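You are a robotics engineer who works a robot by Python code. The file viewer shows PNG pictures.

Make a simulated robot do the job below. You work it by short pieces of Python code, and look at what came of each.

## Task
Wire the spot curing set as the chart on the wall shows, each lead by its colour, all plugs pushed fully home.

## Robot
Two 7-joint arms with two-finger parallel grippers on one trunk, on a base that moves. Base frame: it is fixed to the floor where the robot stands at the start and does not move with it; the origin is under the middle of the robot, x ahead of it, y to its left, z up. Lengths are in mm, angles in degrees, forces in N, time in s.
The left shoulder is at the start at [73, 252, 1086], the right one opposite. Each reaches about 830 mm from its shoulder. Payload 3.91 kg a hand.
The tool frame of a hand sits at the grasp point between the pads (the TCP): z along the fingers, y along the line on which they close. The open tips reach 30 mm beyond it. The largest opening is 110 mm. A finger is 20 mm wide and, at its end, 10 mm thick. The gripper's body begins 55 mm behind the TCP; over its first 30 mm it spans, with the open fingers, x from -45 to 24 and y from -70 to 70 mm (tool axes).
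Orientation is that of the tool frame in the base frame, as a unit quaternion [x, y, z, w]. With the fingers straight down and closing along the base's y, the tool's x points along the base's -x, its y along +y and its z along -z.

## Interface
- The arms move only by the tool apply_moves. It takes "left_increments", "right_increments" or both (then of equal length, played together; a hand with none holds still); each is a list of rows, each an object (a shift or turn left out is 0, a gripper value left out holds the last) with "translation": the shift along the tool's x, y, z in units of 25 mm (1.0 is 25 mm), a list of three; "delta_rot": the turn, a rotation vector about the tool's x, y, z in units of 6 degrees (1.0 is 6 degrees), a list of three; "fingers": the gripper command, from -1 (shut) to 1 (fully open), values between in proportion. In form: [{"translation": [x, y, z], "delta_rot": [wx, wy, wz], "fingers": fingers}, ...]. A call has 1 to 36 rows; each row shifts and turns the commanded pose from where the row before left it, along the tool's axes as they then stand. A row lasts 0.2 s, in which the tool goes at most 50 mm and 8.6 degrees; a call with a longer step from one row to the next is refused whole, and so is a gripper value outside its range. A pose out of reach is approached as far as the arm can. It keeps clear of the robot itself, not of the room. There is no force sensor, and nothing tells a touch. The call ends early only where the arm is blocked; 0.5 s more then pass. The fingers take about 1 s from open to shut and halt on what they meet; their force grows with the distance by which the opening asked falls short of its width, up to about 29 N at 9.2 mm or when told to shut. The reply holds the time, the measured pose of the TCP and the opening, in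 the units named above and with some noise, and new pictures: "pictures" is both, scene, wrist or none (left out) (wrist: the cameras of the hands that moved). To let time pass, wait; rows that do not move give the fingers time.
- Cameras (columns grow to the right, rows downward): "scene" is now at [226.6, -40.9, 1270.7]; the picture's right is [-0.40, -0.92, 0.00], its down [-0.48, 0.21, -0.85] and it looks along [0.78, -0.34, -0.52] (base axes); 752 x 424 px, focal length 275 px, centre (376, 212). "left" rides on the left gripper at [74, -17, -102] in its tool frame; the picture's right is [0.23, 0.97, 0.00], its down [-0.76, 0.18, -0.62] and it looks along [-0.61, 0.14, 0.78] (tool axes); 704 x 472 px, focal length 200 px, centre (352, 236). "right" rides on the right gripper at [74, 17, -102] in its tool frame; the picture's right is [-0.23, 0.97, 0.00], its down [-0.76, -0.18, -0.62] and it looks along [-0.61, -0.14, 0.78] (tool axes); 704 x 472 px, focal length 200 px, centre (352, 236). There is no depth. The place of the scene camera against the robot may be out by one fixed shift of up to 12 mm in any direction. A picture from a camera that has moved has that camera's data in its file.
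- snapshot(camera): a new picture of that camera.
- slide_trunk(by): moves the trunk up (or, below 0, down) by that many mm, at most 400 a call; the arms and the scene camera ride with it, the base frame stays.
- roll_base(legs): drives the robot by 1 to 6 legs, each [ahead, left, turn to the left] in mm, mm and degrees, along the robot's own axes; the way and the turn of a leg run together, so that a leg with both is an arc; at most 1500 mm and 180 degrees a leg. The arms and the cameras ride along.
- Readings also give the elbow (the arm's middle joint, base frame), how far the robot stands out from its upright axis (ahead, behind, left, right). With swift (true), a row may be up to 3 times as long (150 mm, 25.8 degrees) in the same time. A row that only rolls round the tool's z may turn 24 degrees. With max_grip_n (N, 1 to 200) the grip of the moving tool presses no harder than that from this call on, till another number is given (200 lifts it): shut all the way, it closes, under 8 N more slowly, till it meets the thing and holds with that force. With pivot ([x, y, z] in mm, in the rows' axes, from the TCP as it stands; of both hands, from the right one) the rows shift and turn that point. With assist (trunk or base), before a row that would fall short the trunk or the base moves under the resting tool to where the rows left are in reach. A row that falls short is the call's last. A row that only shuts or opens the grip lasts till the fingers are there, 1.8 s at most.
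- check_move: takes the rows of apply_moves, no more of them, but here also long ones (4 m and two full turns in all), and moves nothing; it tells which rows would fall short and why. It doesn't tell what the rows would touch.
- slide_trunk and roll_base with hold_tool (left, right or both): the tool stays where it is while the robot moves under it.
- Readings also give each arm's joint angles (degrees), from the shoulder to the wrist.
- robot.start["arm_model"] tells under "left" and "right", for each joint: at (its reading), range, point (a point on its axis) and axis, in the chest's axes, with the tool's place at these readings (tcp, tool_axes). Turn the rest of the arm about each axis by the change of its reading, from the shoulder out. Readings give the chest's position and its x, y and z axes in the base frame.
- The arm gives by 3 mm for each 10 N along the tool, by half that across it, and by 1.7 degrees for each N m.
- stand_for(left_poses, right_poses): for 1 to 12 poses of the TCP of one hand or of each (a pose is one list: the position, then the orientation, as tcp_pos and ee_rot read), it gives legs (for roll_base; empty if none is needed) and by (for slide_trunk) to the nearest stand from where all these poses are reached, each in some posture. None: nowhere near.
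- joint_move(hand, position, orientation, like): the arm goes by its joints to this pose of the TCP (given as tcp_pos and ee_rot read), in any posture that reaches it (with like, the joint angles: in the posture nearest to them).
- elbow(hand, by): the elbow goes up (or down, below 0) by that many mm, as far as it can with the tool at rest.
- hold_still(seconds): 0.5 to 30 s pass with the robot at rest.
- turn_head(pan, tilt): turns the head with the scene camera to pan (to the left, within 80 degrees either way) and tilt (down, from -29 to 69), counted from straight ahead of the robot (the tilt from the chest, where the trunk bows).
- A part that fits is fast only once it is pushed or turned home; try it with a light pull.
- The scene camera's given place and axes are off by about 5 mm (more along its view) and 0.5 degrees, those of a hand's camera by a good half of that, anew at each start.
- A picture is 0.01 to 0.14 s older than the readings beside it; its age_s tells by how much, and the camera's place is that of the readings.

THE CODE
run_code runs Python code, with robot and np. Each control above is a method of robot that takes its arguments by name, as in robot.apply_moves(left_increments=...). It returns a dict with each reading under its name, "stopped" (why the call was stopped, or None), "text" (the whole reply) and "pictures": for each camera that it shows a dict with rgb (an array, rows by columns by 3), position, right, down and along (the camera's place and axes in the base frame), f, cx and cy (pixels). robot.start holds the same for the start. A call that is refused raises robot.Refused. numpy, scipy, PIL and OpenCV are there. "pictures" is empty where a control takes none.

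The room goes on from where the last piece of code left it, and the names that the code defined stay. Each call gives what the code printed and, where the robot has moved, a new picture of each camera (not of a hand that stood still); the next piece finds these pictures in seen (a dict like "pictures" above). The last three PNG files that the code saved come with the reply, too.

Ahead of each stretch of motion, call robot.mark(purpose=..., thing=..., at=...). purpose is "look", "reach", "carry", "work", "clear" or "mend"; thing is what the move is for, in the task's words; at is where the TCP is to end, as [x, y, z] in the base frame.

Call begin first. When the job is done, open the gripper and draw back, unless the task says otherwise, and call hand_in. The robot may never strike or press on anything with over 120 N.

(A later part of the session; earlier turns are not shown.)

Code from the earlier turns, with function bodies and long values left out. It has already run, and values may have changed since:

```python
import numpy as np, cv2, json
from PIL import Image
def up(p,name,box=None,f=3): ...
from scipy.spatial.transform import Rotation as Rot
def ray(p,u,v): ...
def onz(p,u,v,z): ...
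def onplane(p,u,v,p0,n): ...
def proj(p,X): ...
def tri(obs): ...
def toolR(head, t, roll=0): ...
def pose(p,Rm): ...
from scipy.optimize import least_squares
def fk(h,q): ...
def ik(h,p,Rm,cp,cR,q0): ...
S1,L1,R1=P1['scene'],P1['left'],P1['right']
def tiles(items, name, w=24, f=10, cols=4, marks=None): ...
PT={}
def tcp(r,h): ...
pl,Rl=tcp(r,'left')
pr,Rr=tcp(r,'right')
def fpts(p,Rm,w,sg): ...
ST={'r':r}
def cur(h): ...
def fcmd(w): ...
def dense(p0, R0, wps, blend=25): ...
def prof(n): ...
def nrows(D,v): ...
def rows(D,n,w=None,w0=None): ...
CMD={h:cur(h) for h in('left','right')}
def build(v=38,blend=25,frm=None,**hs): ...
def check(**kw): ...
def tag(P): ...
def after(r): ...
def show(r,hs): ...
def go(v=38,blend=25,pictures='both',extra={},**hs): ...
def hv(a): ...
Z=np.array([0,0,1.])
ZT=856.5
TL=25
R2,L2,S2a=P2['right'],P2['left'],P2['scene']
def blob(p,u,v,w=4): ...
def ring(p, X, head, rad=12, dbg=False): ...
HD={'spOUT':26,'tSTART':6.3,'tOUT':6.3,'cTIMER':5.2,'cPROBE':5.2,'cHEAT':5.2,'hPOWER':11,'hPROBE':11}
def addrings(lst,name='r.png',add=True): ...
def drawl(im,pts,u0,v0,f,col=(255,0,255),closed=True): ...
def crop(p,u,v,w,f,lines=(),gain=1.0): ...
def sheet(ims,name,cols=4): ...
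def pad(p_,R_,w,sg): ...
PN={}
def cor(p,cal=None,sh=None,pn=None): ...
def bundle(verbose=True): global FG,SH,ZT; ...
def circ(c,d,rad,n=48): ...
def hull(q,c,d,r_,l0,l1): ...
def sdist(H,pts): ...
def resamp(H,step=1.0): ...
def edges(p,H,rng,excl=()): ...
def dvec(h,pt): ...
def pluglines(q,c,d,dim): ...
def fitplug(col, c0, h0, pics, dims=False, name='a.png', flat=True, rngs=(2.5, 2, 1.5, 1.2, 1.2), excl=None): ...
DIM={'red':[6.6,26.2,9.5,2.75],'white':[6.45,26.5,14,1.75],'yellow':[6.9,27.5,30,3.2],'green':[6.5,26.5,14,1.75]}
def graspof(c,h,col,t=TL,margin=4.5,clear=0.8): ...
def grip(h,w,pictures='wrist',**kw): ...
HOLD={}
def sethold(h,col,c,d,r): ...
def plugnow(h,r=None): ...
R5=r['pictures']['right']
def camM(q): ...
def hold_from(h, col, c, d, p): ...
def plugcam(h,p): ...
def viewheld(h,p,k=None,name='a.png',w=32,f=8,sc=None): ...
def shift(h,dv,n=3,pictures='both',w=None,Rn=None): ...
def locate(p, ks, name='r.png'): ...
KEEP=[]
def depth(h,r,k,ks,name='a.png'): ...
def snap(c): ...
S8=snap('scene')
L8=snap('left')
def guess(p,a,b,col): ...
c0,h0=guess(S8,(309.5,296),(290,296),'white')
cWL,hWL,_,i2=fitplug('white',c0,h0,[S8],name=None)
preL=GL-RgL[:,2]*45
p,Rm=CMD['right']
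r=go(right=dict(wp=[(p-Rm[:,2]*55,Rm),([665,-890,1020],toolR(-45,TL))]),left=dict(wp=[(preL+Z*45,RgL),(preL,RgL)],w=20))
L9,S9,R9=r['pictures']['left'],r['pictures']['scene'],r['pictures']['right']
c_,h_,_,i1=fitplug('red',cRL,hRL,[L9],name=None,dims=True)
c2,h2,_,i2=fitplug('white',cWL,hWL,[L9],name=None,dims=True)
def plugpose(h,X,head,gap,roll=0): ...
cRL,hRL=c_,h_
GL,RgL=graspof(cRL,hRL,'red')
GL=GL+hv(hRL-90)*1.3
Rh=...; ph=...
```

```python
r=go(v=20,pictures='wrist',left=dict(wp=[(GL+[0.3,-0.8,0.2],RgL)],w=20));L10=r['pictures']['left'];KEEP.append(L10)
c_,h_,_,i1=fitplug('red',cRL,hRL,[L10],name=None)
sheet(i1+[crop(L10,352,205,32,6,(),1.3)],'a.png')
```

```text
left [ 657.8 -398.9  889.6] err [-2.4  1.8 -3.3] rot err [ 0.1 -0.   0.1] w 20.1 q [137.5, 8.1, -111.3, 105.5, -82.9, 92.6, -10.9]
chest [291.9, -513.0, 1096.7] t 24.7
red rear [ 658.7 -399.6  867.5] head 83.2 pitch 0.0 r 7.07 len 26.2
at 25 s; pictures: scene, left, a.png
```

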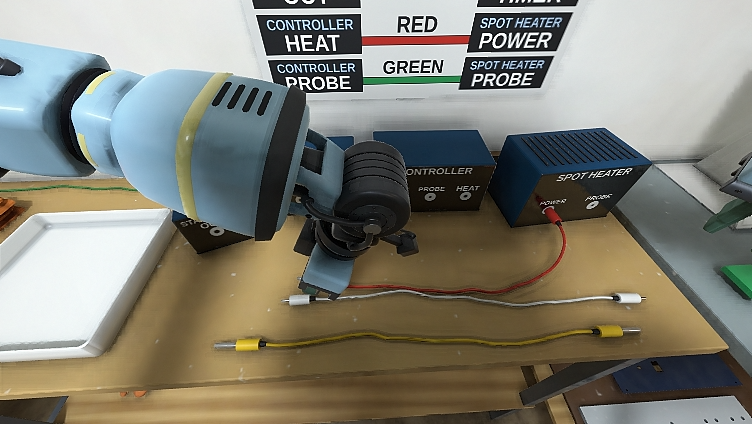

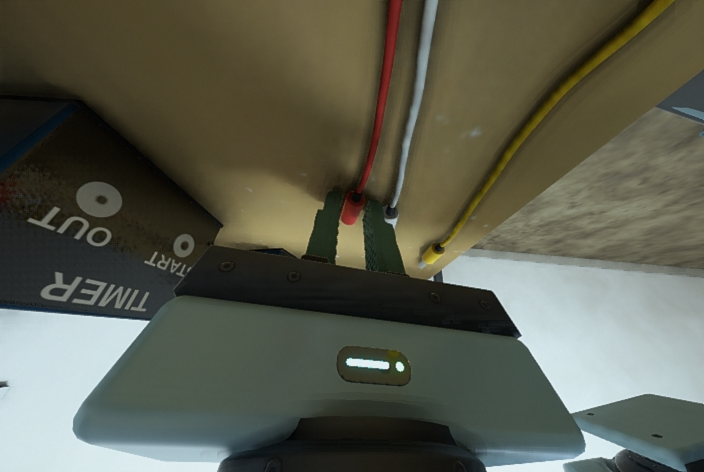

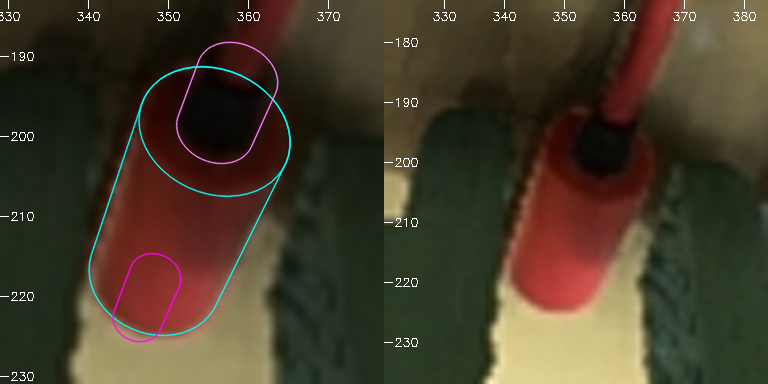

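```python
print(r['text'])
addrings([('tOUT',L9),('tSTART',L9),('tOUT',L10),('tSTART',L10),('hPROBE',R9)])
bundle(['tOUT','tSTART','hPROBE','hPOWER','cHEAT'])
for nm,p in (('L9',L9),('L10',L10),('R9',R9),('R5',R5),('R2',R2)): print(nm,np.round(PN[id(p)],2).tolist(),camM(p)@PN[id(p)][:3])
```

```text
clock: 24.7
left_tcp_pos: [657.8, -398.9, 889.6]
left_ee_rot: [-0.655, 0.723, 0.146, 0.161]
left_width: 20.1
left_joint angles: [137.5, 8.1, -111.3, 105.5, -82.9, 92.6, -10.9]
left_elbow: [589.5, -195.7, 1172.1]
right_tcp_pos: [666.0, -887.8, 1019.6]
right_ee_rot: [0.373, 0.903, -0.082, 0.199]
right_width: 31.6
right_joint angles: [-2.3, 95.6, 54.1, 136.4, -96.4, 105.9, -80.9]
right_elbow: [434.7, -1077.5, 1125.5]
left joints allow a turn about the tool's z of: [160.0, -190.0]
trunk travel left (down, up): [-350.0, 164.0]
robot x, y, heading: [238.2, -521.7, 8.1]
stands out: [488.0, 306.0, 337.0, 651.0]
chest position: [291.9, -513.0, 1096.7]
chest axes: [[0.8518, 0.1184, -0.5104], [-0.1377, 0.9905, -0.0001], [0.5055, 0.0704, 0.86]]
head pan, tilt: [-4.9, 47.1]
tOUT left [161.  172.1] [-0.08, 0.03, 10.08]
tSTART left [213.6 217.7] [-0.15, -0.19, 10.11]
tOUT left [101.2 199.8] [0.26, -0.6, 10.04]
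tSTART left [184.4 245.7] [0.5, -0.83, 10.0]
hPROBE right [459.6 155. ] [1.07, -2.81, 10.04]
tSTART [ 797.  -344.9  900.9] [[0.0, -0.0], [0.1, 0.0], [0.0, 0.0], [0.1, -0.0], [0.0, -0.1], [-0.0, -0.0], [0.1, -0.0]]
tOUT [ 804.2 -408.3  900.9] [[-0.0, -0.0], [0.0, -0.1], [0.2, -0.0], [0.0, -0.1], [0.0, 0.0], [0.0, 0.1], [-0.0, 0.1], [0.0, -0.0]]
cHEAT [ 825.3 -637.1  899.7] [[0.1, -0.1], [0.0, -0.2], [-0.0, -0.1], [-0.0, -0.0], [-0.0, -0.0], [-0.0, -0.1]]
hPOWER [ 797.9 -773.   900.1] [[-0.0, -0.1], [-0.2, -0.1], [0.1, 0.1], [0.1, 0.1], [0.0, 0.1], [0.1, -0.1], [-0.0, 0.0], [-0.0, 0.0]]
hPROBE [ 814.7 -855.3  900.4] [[0.1, 0.1], [-0.1, -0.3], [-0.1, 0.2], [0.1, 0.0], [0.0, 0.0], [-0.1, 0.0], [-0.1, -0.4]]
scene [-0.8, -0.4, 2.91, 0.24, 0.18, -0.19]
left [0.32, 0.5, -6.68, 0.09, -0.0, -0.25]
right [0.34, -0.04, -7.14, 0.15, 0.0, -0.01]
shift [-3.1  3.  -1.5] finger [ 9.5 29.7  1. ] bench 860.78
L9 [-0.09, 0.06, -0.05, -0.0, -0.01, -0.01] [ 0.1 -0.   0.1]
L10 [0.18, -0.14, 0.13, 0.01, 0.03, 0.01] [-0.2  0.  -0.2]
R9 [-0.11, -0.63, -0.14, 0.11, -0.01, -0.05] [-0.3  0.3 -0.5]
R5 [-0.18, 0.11, -0.23, -0.01, -0.0, 0.01] [-0.2 -0.2  0.2]
R2 [0.48, 0.25, 0.27, -0.02, 0.05, 0.02] [ 0.4 -0.4  0.1]
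at 25 s; pictures: r.png
```

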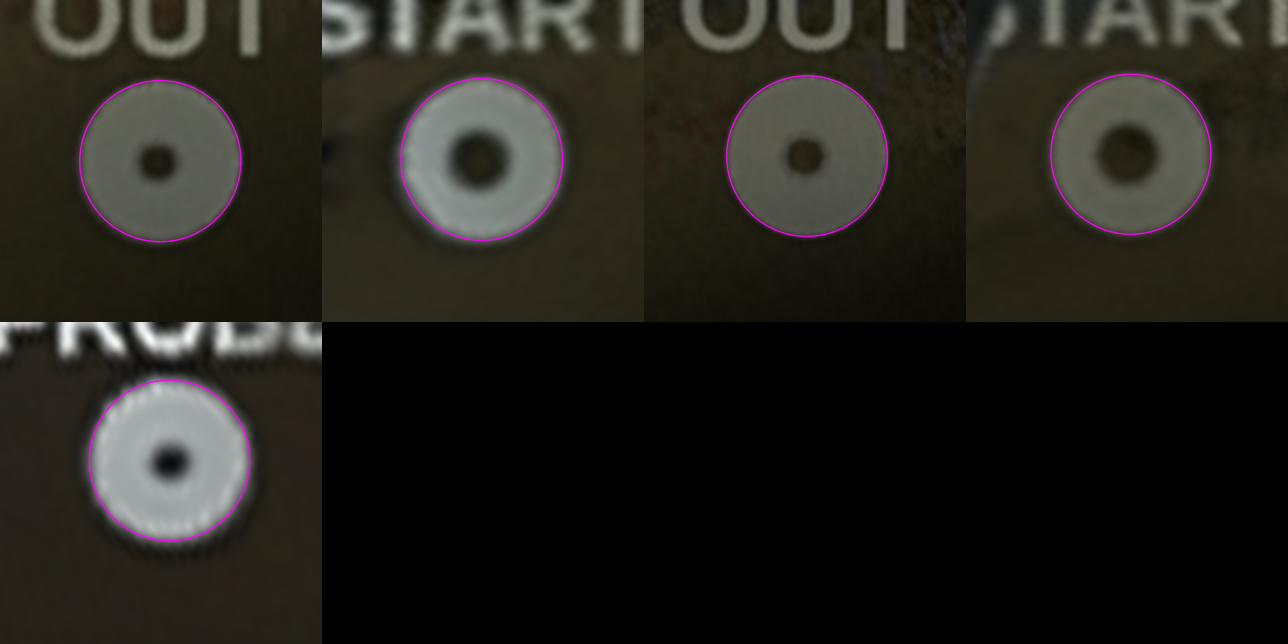

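```python
p,Rm=tcp(r,'left');print(Rm.T@(L10['position']-p), L10['position'])
a=snap('left');print(a['position'],a['age_s']);locate(a,['tOUT','tSTART'],None);print(cor(a)['position'],cor(L10)['position'])
print(Rl.T@(L1['position']-pl),Rr.T@(R1['position']-pr))
cp=np.array(r['chest position']);cR_=np.array(r['chest axes']).T
for h in('left','right'): print(h,cR_@fk(h,np.array(r[h+'_joint angles']))[0]+cp)
up(L10,'a.png',(300,160,420,240),12)
```

```text
[  73.1  -18.4 -105.3] [ 665.2 -511.1  953.9]
[ 665.2 -511.1  953.9] 0.049
left pose fix [0.26, -0.19, 0.15, 0.0, 0.02, 0.01] res [0.0, -0.0, 0.0, 0.0]
[ 664.9 -516.8  957.1] [ 665.  -516.8  957.1]
[  73.6  -18.7 -101. ] [  73.4   17.3 -102.1]
left [ 658.  -399.9  891. ]
right [ 665.6 -890.2 1019. ]
at 25 s; pictures: a.png
```

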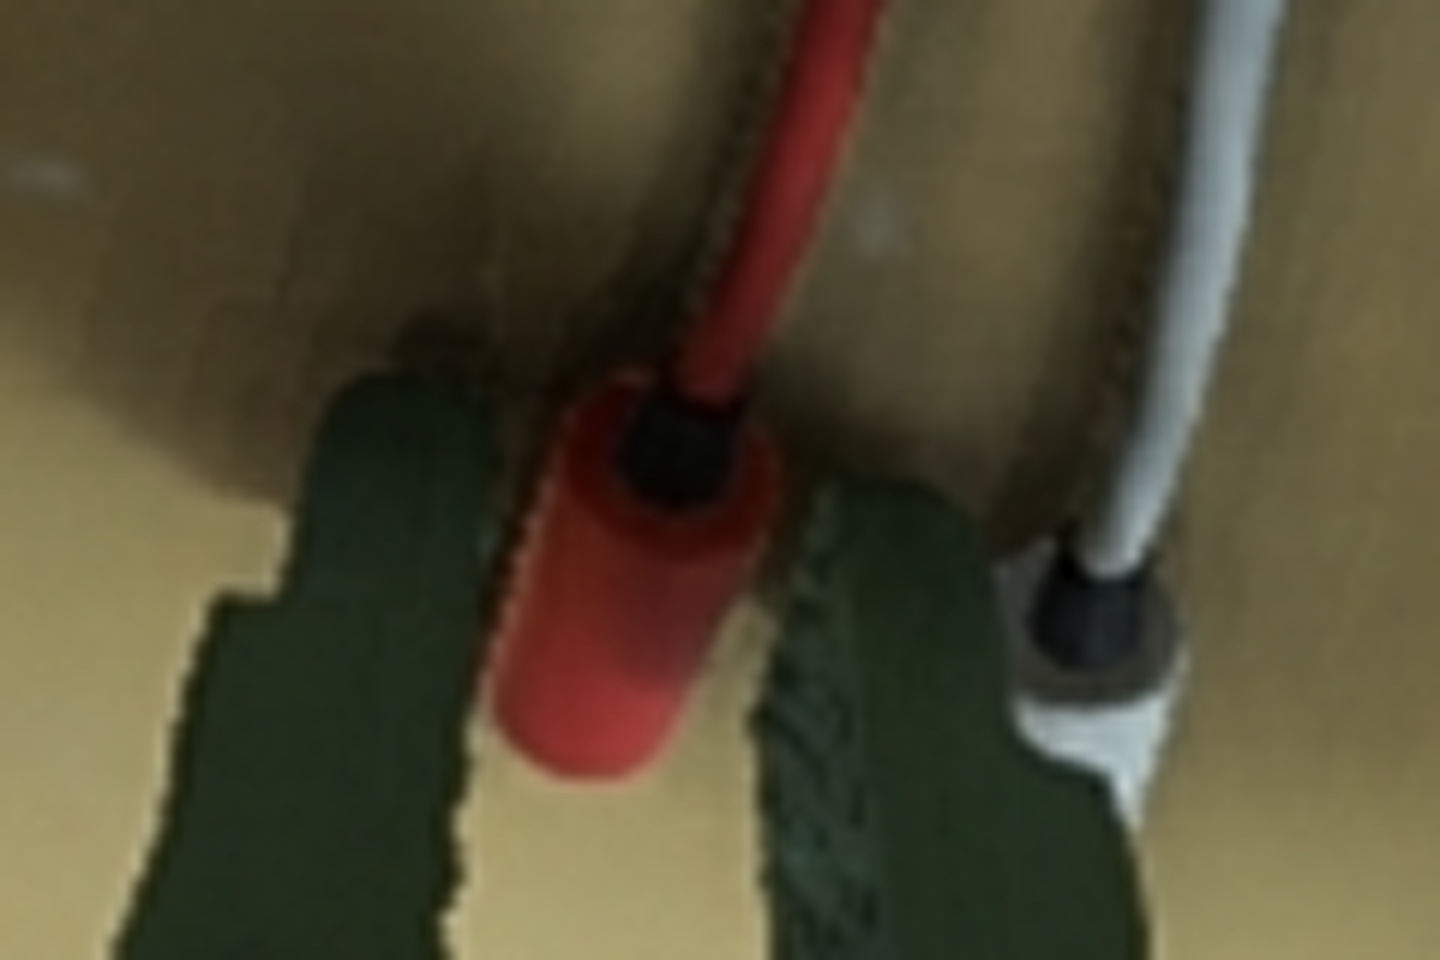

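```python
CIT={'left':np.array([74,-17,-102.]),'right':np.array([74,17,-102.])}
def show(r,hs):
    for h in hs:
        p,Rm=tcp(r,h)
        if h in r['pictures']: p=r['pictures'][h]['position']-Rm@CIT[h]
        print(h,p,'err',p-CMD[h][0],'rot err',Rot.from_matrix(Rm@CMD[h][1].T).as_rotvec(degrees=True),'w',r[h+'_width'],'q',r[h+'_joint angles'])
    print('chest',r['chest position'],'t',r['clock'])
def fingerex(h,p,w):
    # outline of the finger that stands between the camera and the plug
    q=cor(p);M=np.array([p['right'],p['down'],p['along']]).T
    C={'left':np.array([[0.2279,0.9737,0],[-.7609,.1779,-.6239],[-.6074,.1423,.7815]]),'right':np.array([[-0.2286,0.9735,0],[-.7612,-.1786,-.6234],[-.6068,-.1428,.7819]])}[h]
    q0=dict(p,position=CIT[h],right=C[0],down=C[1],along=C[2]);q0=cor(q0,pn=np.zeros(6));sg=-1 if h=='left' else 1
    uv=proj(q0,np.array([[x,sg*(w/2+y),z] for x in(-10,10) for y in(0.3,10) for z in(30,-30)]))
    return [(uv[cv2.convexHull(uv.astype(np.float32),returnPoints=False)[:,0]],1.2)]
def takehold(h,col,c,hd,r,ks=()):
    p=r['pictures'][h];KEEP.append(p)
    if ks: locate(p,ks,None)
    c_,h_,_,i1=fitplug(col,c,hd,[p],name=None,excl={id(p):fingerex(h,p,13.5)},rngs=(2,1.5,1.2,1.0))
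    m=proj(cor(p),c_+hv(h_)*13);sheet(i1+[crop(p,m[0],m[1],24,8,(),1.3)],'g_'+h+'.png')
    Rm=tcp(r,h)[1];pp=p['position']-Rm@CIT[h]
    HOLD[h]=dict(col=col,c=Rm.T@(c_-pp),d=Rm.T@hv(h_));print('in tool',HOLD[h]['c'],np.round(HOLD[h]['d'],3).tolist())
    hold_from(h,col,c_,hv(h_),p)
r=grip('left',0)
takehold('left','red',c_,h_,r,['tOUT','tSTART'])
```

```text
left [ 658.9 -399.8  893.1] err [-1.2  0.9  0.2] rot err [ 0.1 -0.   0.1] w 12.4 q [137.5, 8.1, -111.3, 105.5, -82.9, 92.6, -10.9]
chest [291.8, -513.1, 1096.8] t 25.3
left pose fix [0.3, -0.2, 0.15, 0.01, 0.03, 0.01] res [-0.0, -0.0, 0.0, 0.0]
red rear [ 657.9 -400.7  867.7] head 85.5 pitch 0.0 r 6.9 len 26.2
in tool [11.7  1.  22.5] [-0.905, 0.021, 0.424]
at 25 s; pictures: scene, left, g_left.png
```

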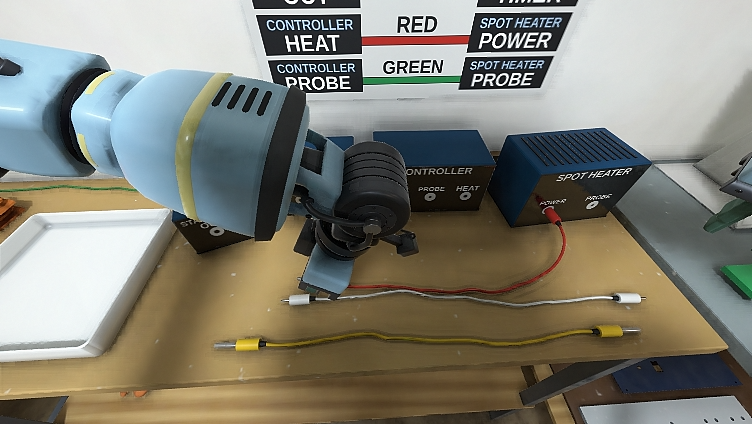

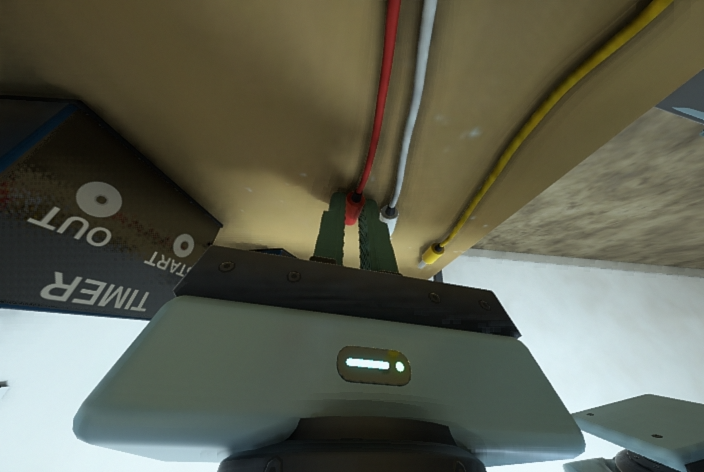

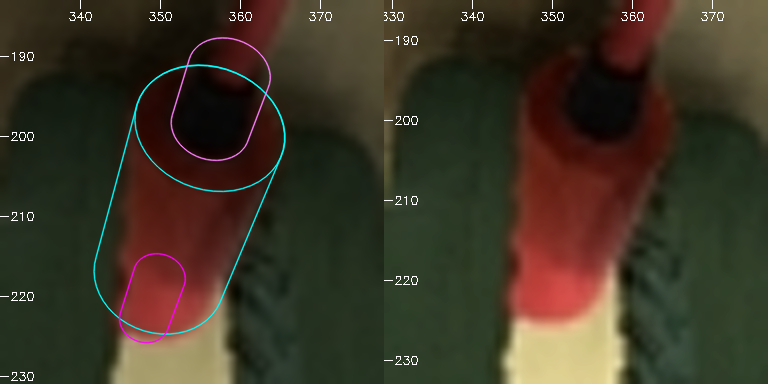

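```python
DIM['red'][:2]=[6.75,26.4]
def fitheld(h,col,c0,r,ks=(),name=True):
    # the plug lies on the bench, parallel to the pads: fit only its place
    p=r['pictures'][h];KEEP.append(p)
    if ks: locate(p,ks,None)
    Rm=tcp(r,h)[1];d=np.cross(Rm[:,1],Z);d/=np.linalg.norm(d);dim=DIM[col];q=cor(p);x=np.array(c0[:2],float);z=ZT+dim[0]
    for rng in(2,1.5,1.2,1.0):
        c=np.r_[x,z];ex=[(hull(q,c,d,4,-14,0),1.0),(hull(q,c,d,dim[3],dim[1],dim[1]+dim[2]),0.8)]+fingerex(h,p,13.5)
        E=edges(p,hull(q,c,d,dim[0],0,dim[1]),rng,ex)
        x=least_squares(lambda x:sdist(hull(q,np.r_[x,z],d,dim[0],0,dim[1]),E)[0]/.4,x,loss='cauchy').x
    c=np.r_[x,z];m=proj(q,c+d*13)
    sheet([crop(p,m[0],m[1],24,10,pluglines(q,c,d,dim),1.3),crop(p,m[0],m[1],24,10,(),1.3)],'g_'+h+'.png')
    pp=p['position']-Rm@CIT[h];HOLD[h]=dict(col=col,c=Rm.T@(c-pp),d=Rm.T@d);print(h,'rear',c,'in tool',HOLD[h]['c'],np.round(HOLD[h]['d'],3).tolist())
    hold_from(h,col,c,d,p)
fitheld('left','red',[658.3,-400.3],r)
ROLL=-22
pq,Rh=plugpose('left',PT['cHEAT'],5.2,20,ROLL)
robot.mark(purpose='carry',thing='red lead',at=pq.round().tolist())
r=go(v=30,left=dict(wp=[(GL+[3,0,40],toolR(80,TL)),([742,-585,935],toolR(15,TL,ROLL)),(pq,Rh)]))
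L11,S11=r['pictures']['left'],r['pictures']['scene']
viewheld('left',L11,'cHEAT',sc=S11,f=10)
```

```text
left rear [ 657.5 -400.3  867.5] in tool [11.5  1.3 22.8] [-0.905, 0.0, 0.424]
left [ 769.6 -634.1  923.1] err [ 0.  -0.3 -0.8] rot err [-0.1  0.2  0.2] w 12.4 q [130.9, -6.6, -102.1, 84.0, -106.2, 57.5, -78.2]
chest [292.5, -512.5, 1098.1] t 29.3
tip - socket: along -19.9 left 0.0 up -0.4 | plug head 5.6 pitch -0.2
at 29 s; pictures: scene, left, g_left.png, a.png
```

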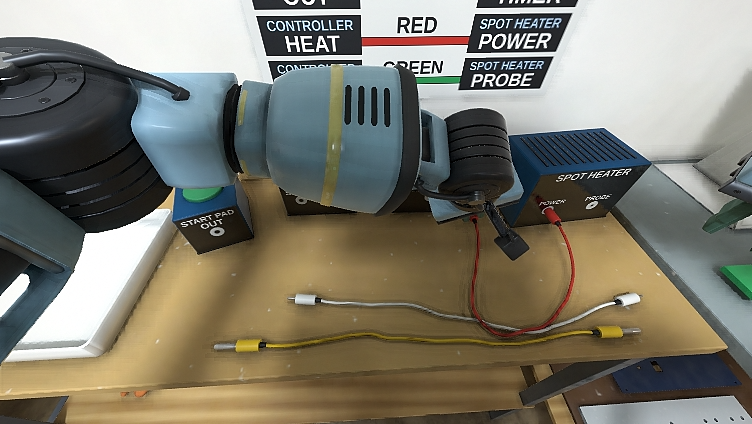

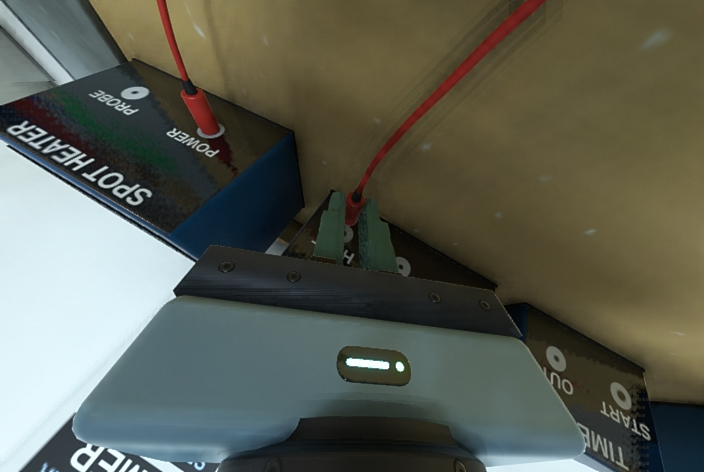

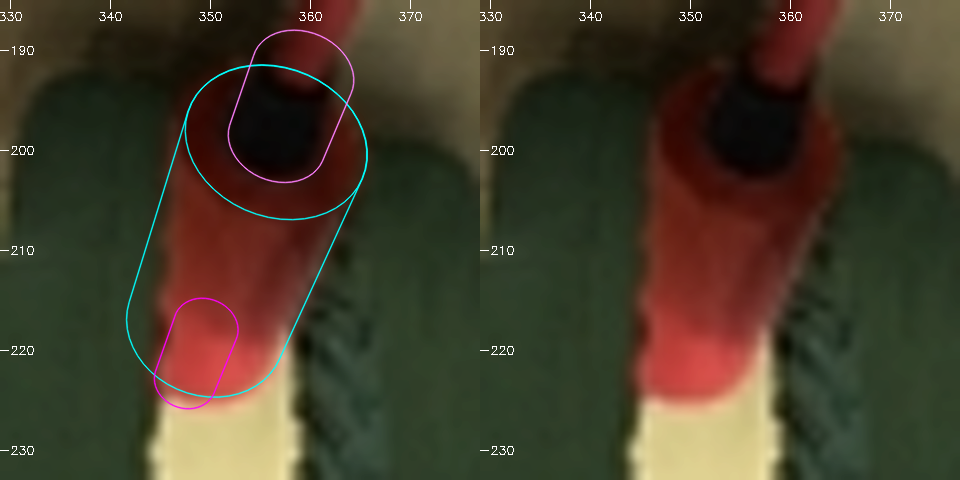

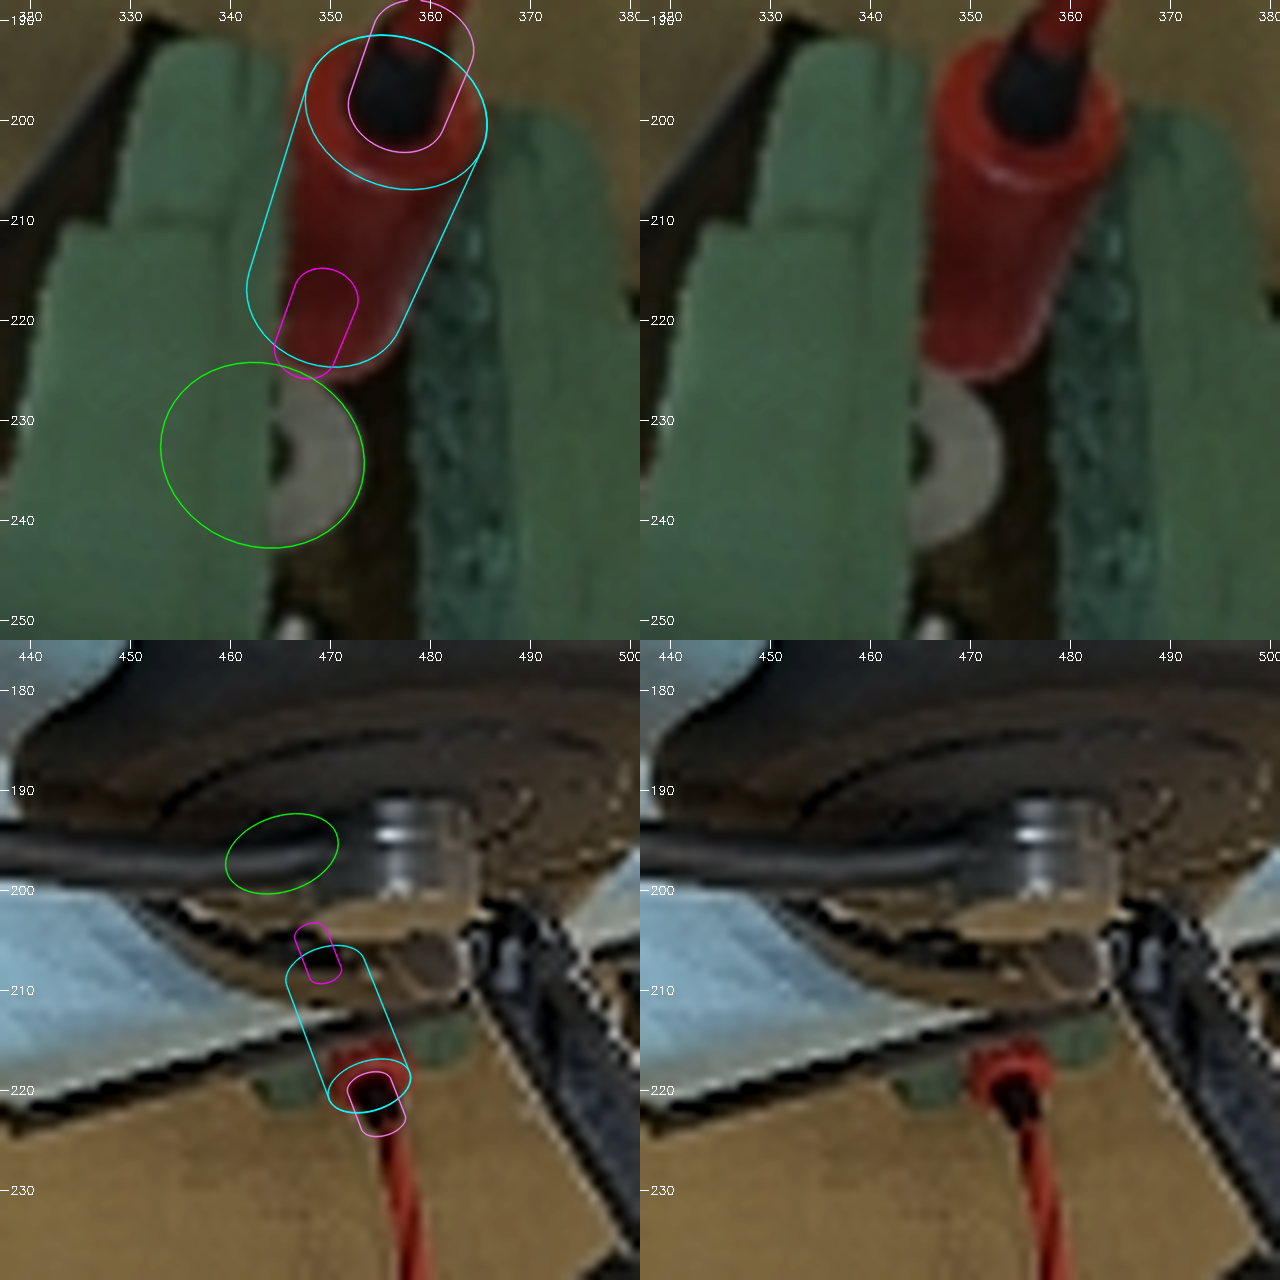

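```python
def refit(h,p,k=None,ks=(),sc=None,pin=False):
    KEEP.append(p)
    if ks: locate(p,ks,None)
    q=cor(p);c0,d0=plugcam(h,p);dim=DIM[HOLD[h]['col']];Rm=tcp(ST['r'],h)[1];ay=Rm[:,1];up_=np.cross(d0,ay);piv=c0+d0*10
    def mdl(x):
        d=Rot.from_rotvec(-ay*np.radians(x[0])).apply(d0)
        return piv+ay*x[1]+d0*x[2]+up_*x[3]-d*10,d
    x=np.zeros(4);fe=fingerex(h,p,13.5)
    for rng in(2.2,1.8,1.3,1.0,1.0):
        c,d=mdl(x);ex=[(hull(q,c,d,4,-14,0),1.0)]+fe
        E1=edges(p,hull(q,c,d,dim[0],0,dim[1]),rng,ex+[(hull(q,c,d,dim[0],0,.01),1.5)]+([(hull(q,c,d,dim[3],dim[1],dim[1]+dim[2]),0.8)] if dim[2]>10 else []))
        E2=edges(p,hull(q,c,d,dim[0],0,.01),rng,ex)
        E3=edges(p,hull(q,c,d,dim[3],dim[1],dim[1]+dim[2]),rng,fe+[(hull(q,c,d,dim[0],0,dim[1]),1.2)]) if pin else []
        def f(x):
            c,d=mdl(x)
            return np.r_[sdist(hull(q,c,d,dim[0],0,dim[1]),E1)[0]/.5,sdist(hull(q,c,d,dim[0],0,.01),E2)[0]/.5,sdist(hull(q,c,d,dim[3],dim[1],dim[1]+dim[2]),E3)[0]/.5 if len(E3) else []]
        def g(x):
            e=f(x);return np.r_[np.sign(e)*np.sqrt(np.log1p(e*e)),x[0]/3,x[1]/.7,x[2]/.3,x[3]/.15]
        x=least_squares(g,x).x
    c,d=mdl(x);print('refit pitch %.1f y %.2f along %.2f up %.2f'%tuple(x))
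    hold_from(h,HOLD[h]['col'],c,d,p);pp=p['position']-Rm@CIT[h];HOLD[h]['c']=Rm.T@(c-pp);HOLD[h]['d']=Rm.T@d
    return viewheld(h,p,k,sc=sc,f=10)
e=refit('left',L11,'cHEAT',['hPROBE','tOUT','tSTART'])
```

```text
left pose fix [0.12, 0.45, -0.47, -0.06, 0.07, 0.02] res [0.0, 0.0, -0.0, 0.0, 0.0, 0.0]
refit pitch 1.4 y -0.29 along 0.50 up 0.20
tip - socket: along -19.6 left 0.7 up 1.0 | plug head 6.2 pitch 1.1
at 29 s; pictures: a.png
```

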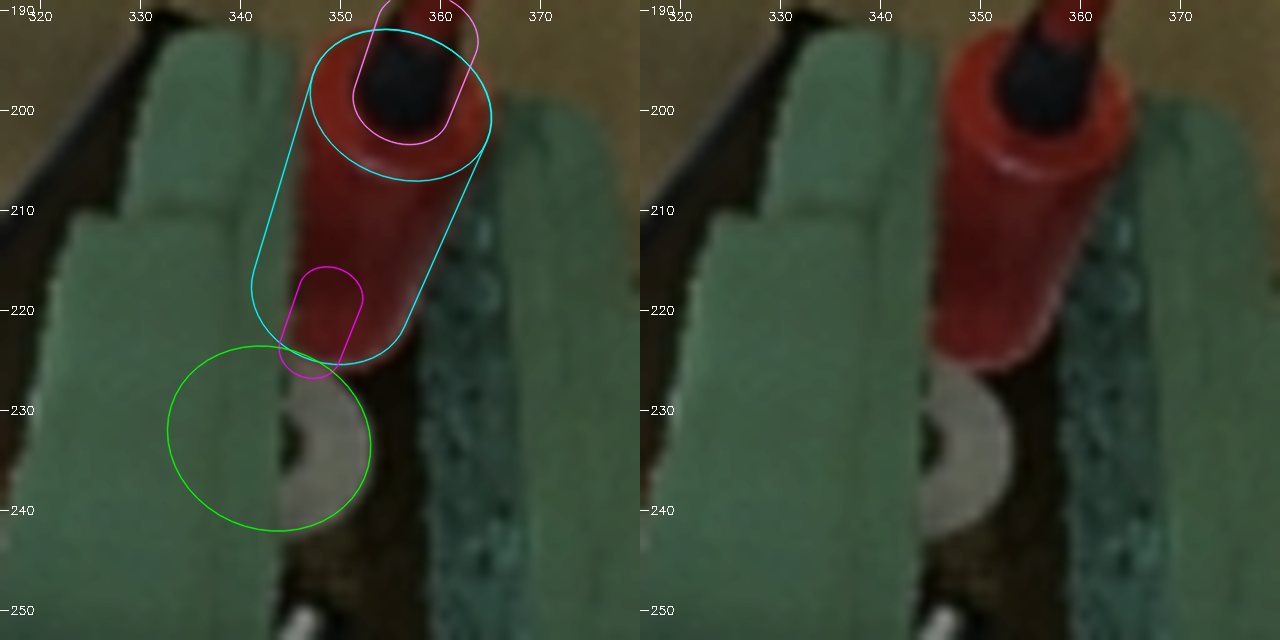

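```python
from scipy.optimize import minimize
def fingers2(h,p,w=13.5):
    C={'left':np.array([[0.2279,0.9737,0],[-.7609,.1779,-.6239],[-.6074,.1423,.7815]]),'right':np.array([[-0.2286,0.9735,0],[-.7612,-.1786,-.6234],[-.6068,-.1428,.7819]])}[h]
    q0=cor(dict(p,position=CIT[h],right=C[0],down=C[1],along=C[2]),pn=np.zeros(6));out=[]
    for sg in(-1,1):
        uv=proj(q0,np.array([[x,sg*(w/2+y),z] for x in(-11,10) for y in(0,14) for z in(30,-50)]))
        out.append(uv[cv2.convexHull(uv.astype(np.float32),returnPoints=False)[:,0]])
    return out
def aim(h,p,k,sc=None,name='a.png'):
    # pin's tip against the target ring as this very picture shows it
    q=cor(p);c,d=plugcam(h,p);dim=DIM[HOLD[h]['col']];n=hv(HD[k]);e1=hv(HD[k]+90)
    ex=[(F,1.2) for F in fingers2(h,p)]+[(hull(q,c,d,dim[0],0,dim[1]),1.5),(hull(q,c,d,dim[3],dim[1],dim[1]+dim[2]),1.2)];x=np.zeros(2)
    Hh=lambda x:hull(q,PT[k]+e1*x[0]+Z*x[1],n,10.03,0,.01)
    for rng in(2.5,1.6,1.2):
        E=edges(p,Hh(x),rng,ex)
        if len(E)>4: x=least_squares(lambda x:np.r_[sdist(Hh(x),E)[0]/.3,x/1.5],x,loss='cauchy').x
    X=PT[k]+e1*x[0]+Z*x[1];e=c+d*(dim[1]+dim[2])-X
    print('ring off',x,'n',len(E),'| tip - socket: along %.1f left %.2f up %.2f | head %.1f pitch %.1f'%(e@n,e@e1,e[2],np.degrees(np.arctan2(d[1],d[0])),np.degrees(np.arcsin(d[2]))))
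    ims=[]
    for P in [p]+([sc] if sc else []):
        qq=cor(P);Ls=pluglines(qq,c,d,dim)+[(proj(qq,circ(X,n,10)),(0,255,0))];m=proj(qq,c+d*30)
        ims+=[crop(P,m[0],m[1],32,9,Ls,1.4),crop(P,m[0],m[1],32,9,(),1.4)]
    sheet(ims,name,2);return e
def toward(h,k,e,gap,n=4,pictures='wrist',Rn=None):
    nn=hv(HD[k]);return shift(h,-e-nn*gap,n,pictures,Rn=Rn)
e=aim('left',L11,'cHEAT')
robot.mark(purpose='work',thing='red lead',at=(CMD['left'][0]+hv(5.2)*29).round().tolist())
r=toward('left','cHEAT',e,2.5);L12=r['pictures']['left'];KEEP.append(L12)
e=aim('left',L12,'cHEAT')
```

```text
ring off [0.5 0.4] n 23 | tip - socket: along -19.6 left 0.17 up 0.59 | head 6.2 pitch 1.1
left [ 786.2 -631.3  922.7] err [-0.4  1.1 -0.6] rot err [-0.2  0.1  0.3] w 12.4 q [130.1, -7.0, -101.9, 80.2, -104.9, 56.9, -81.9]
chest [292.5, -512.5, 1098.0] t 30.4
ring off [ 0.8 -0.4] n 12 | tip - socket: along -2.7 left 0.66 up 0.35 | head 6.2 pitch 1.1
at 30 s; pictures: scene, left, a.png
```

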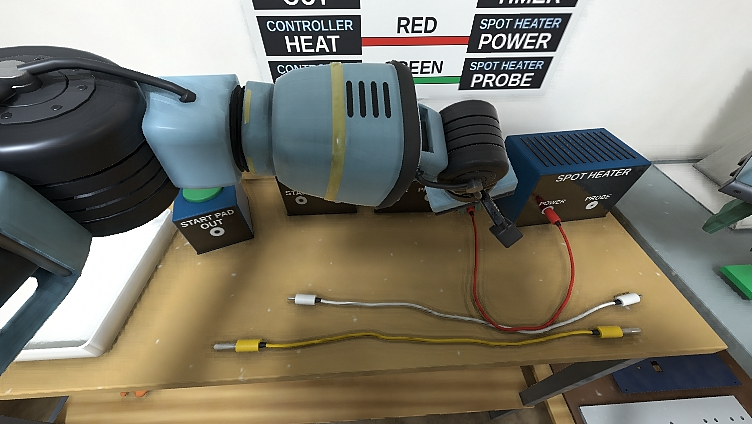

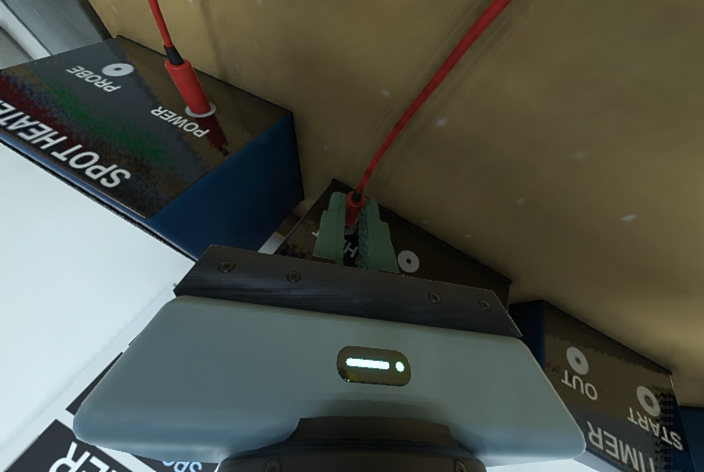

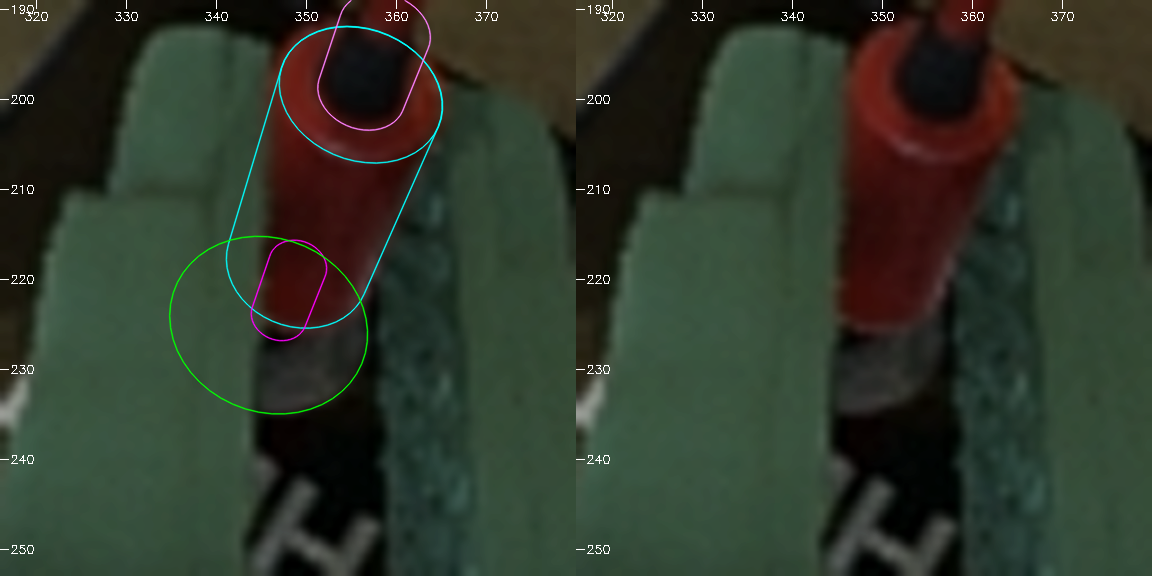

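```python
def push(h,k,e,over=5.5,n=6):
    nn=hv(HD[k]);lat=e-nn*(e@nn);L=-(e@nn)+DIM[HOLD[h]['col']][2]+over;p,Rm=CMD[h]
    p1=p-lat+nn*min(1.0,max(0,-(e@nn)-1));p2=p-lat+nn*L
    rw=rows(dense(p,Rm,[(p1,Rm)]),1)+rows(dense(p1,Rm,[(p2,Rm)]),n)
    r=robot.apply_moves(pictures='both',**{h+'_increments':rw});after(r);CMD[h]=(p2,Rm);show(r,[h]);KEEP.append(r['pictures'][h]);return r
r=push('left','cHEAT',e);locate(r['pictures']['left'],['cPROBE','hPROBE','tOUT'],None);e=aim('left',r['pictures']['left'],'cHEAT')
```

```text
left [ 797.5 -631.9  924.3] err [-6.8 -0.4  1.3] rot err [0.2 0.6 0.2] w 12.4 q [129.3, -7.9, -101.5, 76.4, -103.1, 56.8, -85.7]
chest [290.7, -511.4, 1098.1] t 32.0
left pose fix [-0.27, -0.32, 0.41, -0.04, 0.17, 0.04] res [-0.1, -0.4, 0.0, 0.0, 0.0, 0.1]
ring off [-0.3  0.4] n 11 | tip - socket: along 8.6 left 0.25 up 0.47 | head 6.2 pitch 0.7
at 32 s; pictures: scene, left, a.png
```

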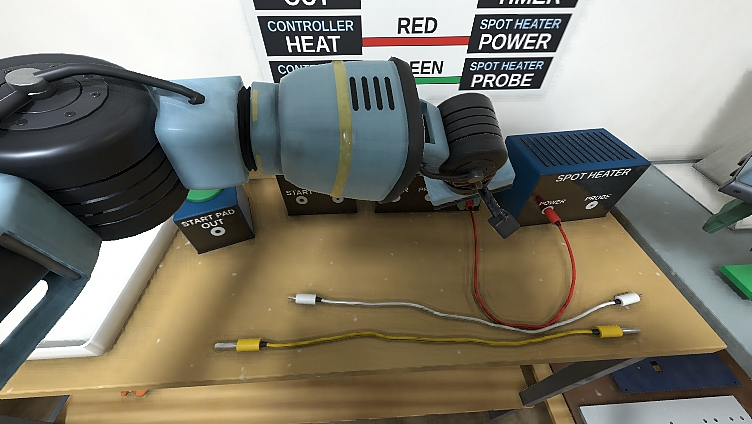

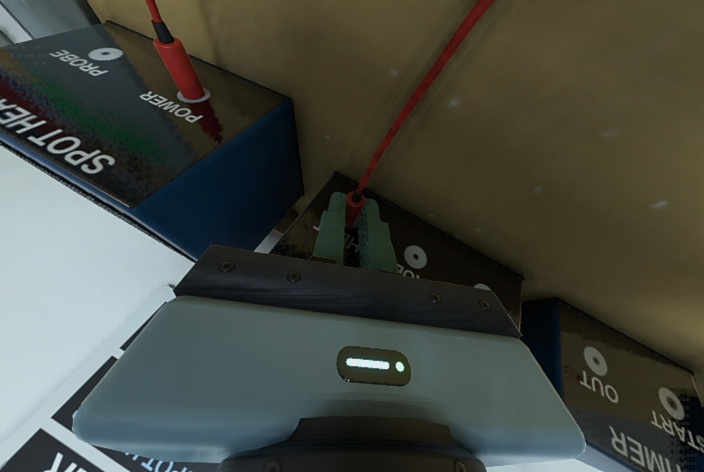

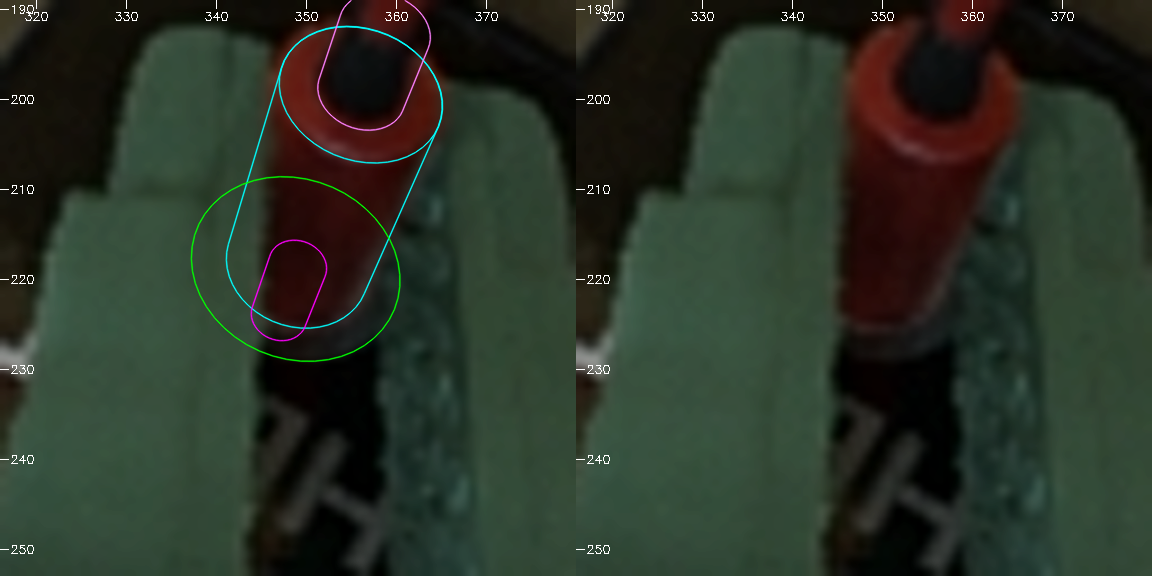

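```python
r=shift('left',-hv(5.2)*8,3,'both');p=r['pictures']['left'];locate(p,['cPROBE','hPROBE','tOUT'],None);e=aim('left',p,'cHEAT')
S13=r['pictures']['scene'];up(S13,'b.png',(260,200,660,370),4)
```

```text
left [ 797.7 -631.2  922.5] err [ 1.4  1.  -0.5] rot err [-0.1 -0.3  0.4] w 12.4 q [129.6, -7.6, -101.9, 77.8, -104.8, 56.5, -83.8]
chest [292.5, -513.7, 1098.0] t 32.7
left pose fix [-1.43, 0.1, -0.75, -0.09, 0.25, -0.01] res [-0.1, -0.4, -0.0, 0.1, 0.1, 0.1]
ring off [-0.3  0.3] n 10 | tip - socket: along 8.6 left 0.37 up 0.53 | head 6.4 pitch 1.5
at 33 s; pictures: scene, a.png, b.png
```

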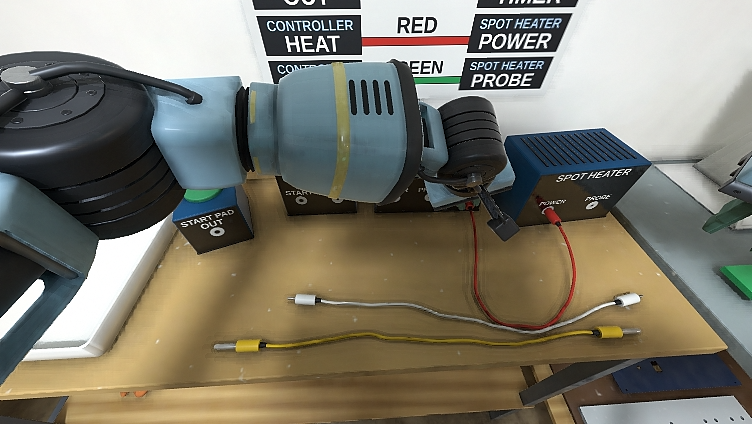

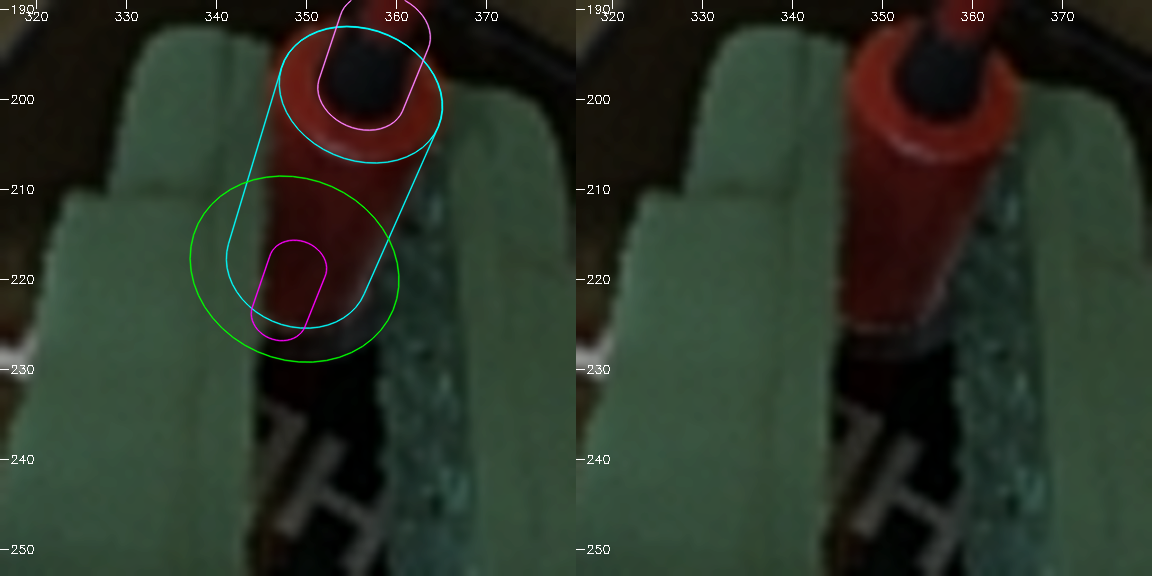

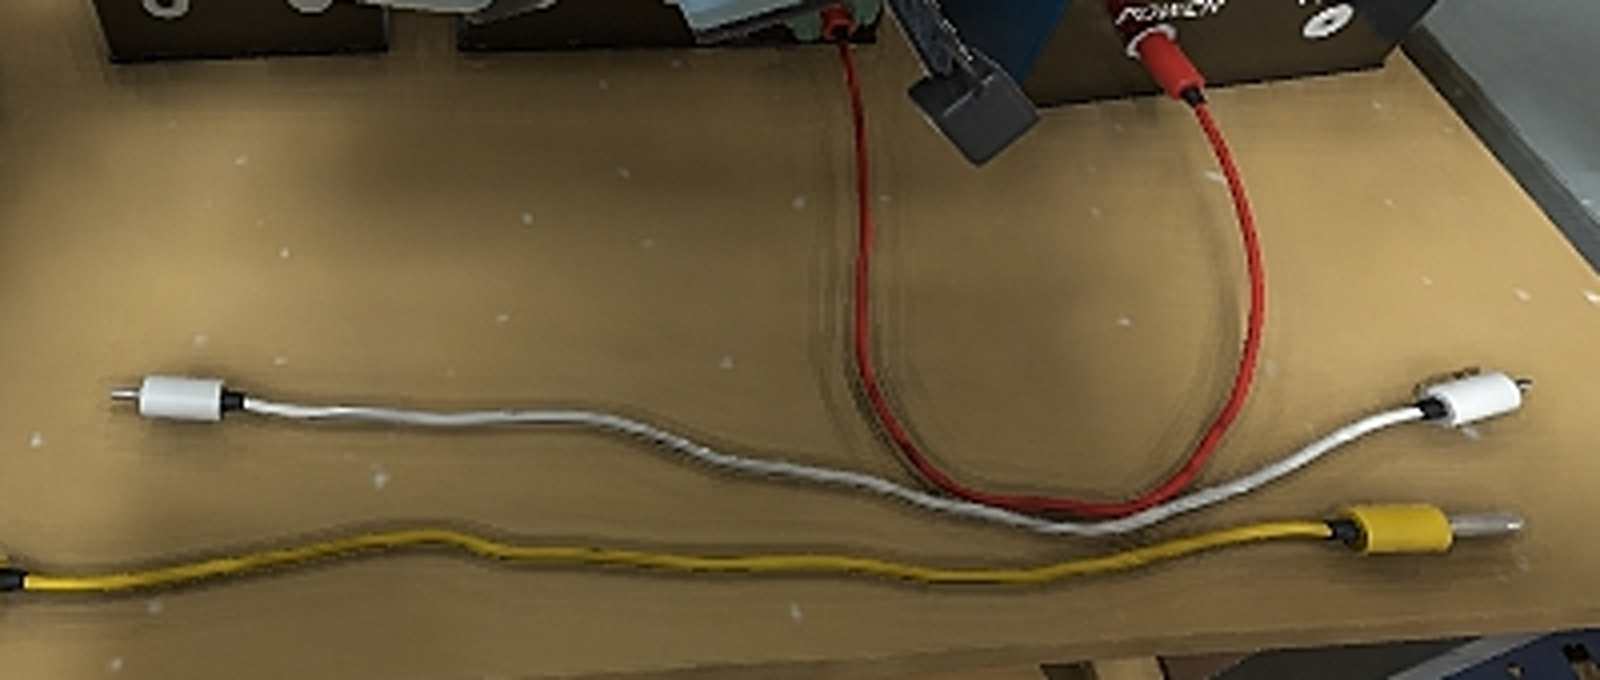

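```python
locate(S13,['hPROBE','spOUT','tSTART'],None)
DIM['white'][:2]=[6.55,26.5]
c0,h0=guess(S13,(315,300),(295,299),'white');cWL,hWL,_,i1=fitplug('white',c0,h0,[S13],name=None)
c0,h0=guess(S13,(619,302),(638,297),'white');R13=snap('right');cWR,hWR,_,i2=fitplug('white',c0,h0,[S13,R13],name=None)
sheet(i1+i2,'a.png')
GL,RgL=graspof(cWL,hWL,'white');GR,RgR=graspof(cWR,hWR,'white')
p,Rm=CMD['left']
plan=dict(left=dict(wp=[(p-Rm[:,2]*55,Rm),(GL-RgL[:,2]*45+Z*45,RgL),(GL-RgL[:,2]*45,RgL)],w=32),right=dict(wp=[(GR-RgR[:,2]*45+Z*25,RgR),(GR-RgR[:,2]*45,RgR)],w=32))
check(**plan)
```

```text
scene pose fix [-0.06, 0.02, -0.1, -0.01, -0.01, 0.0] res [0.0, -0.0, -0.1, -0.0, 0.0, 0.0]
white rear [ 629.7 -397.9  867.3] head 88.5 pitch 0.0 r 6.55 len 26.5
white rear [ 650.7 -836.3  867.6] head -73.0 pitch -0.0 r 6.78 len 26.5
rows 17
every row is in reach
at 33 s; pictures: scene, a.png
```

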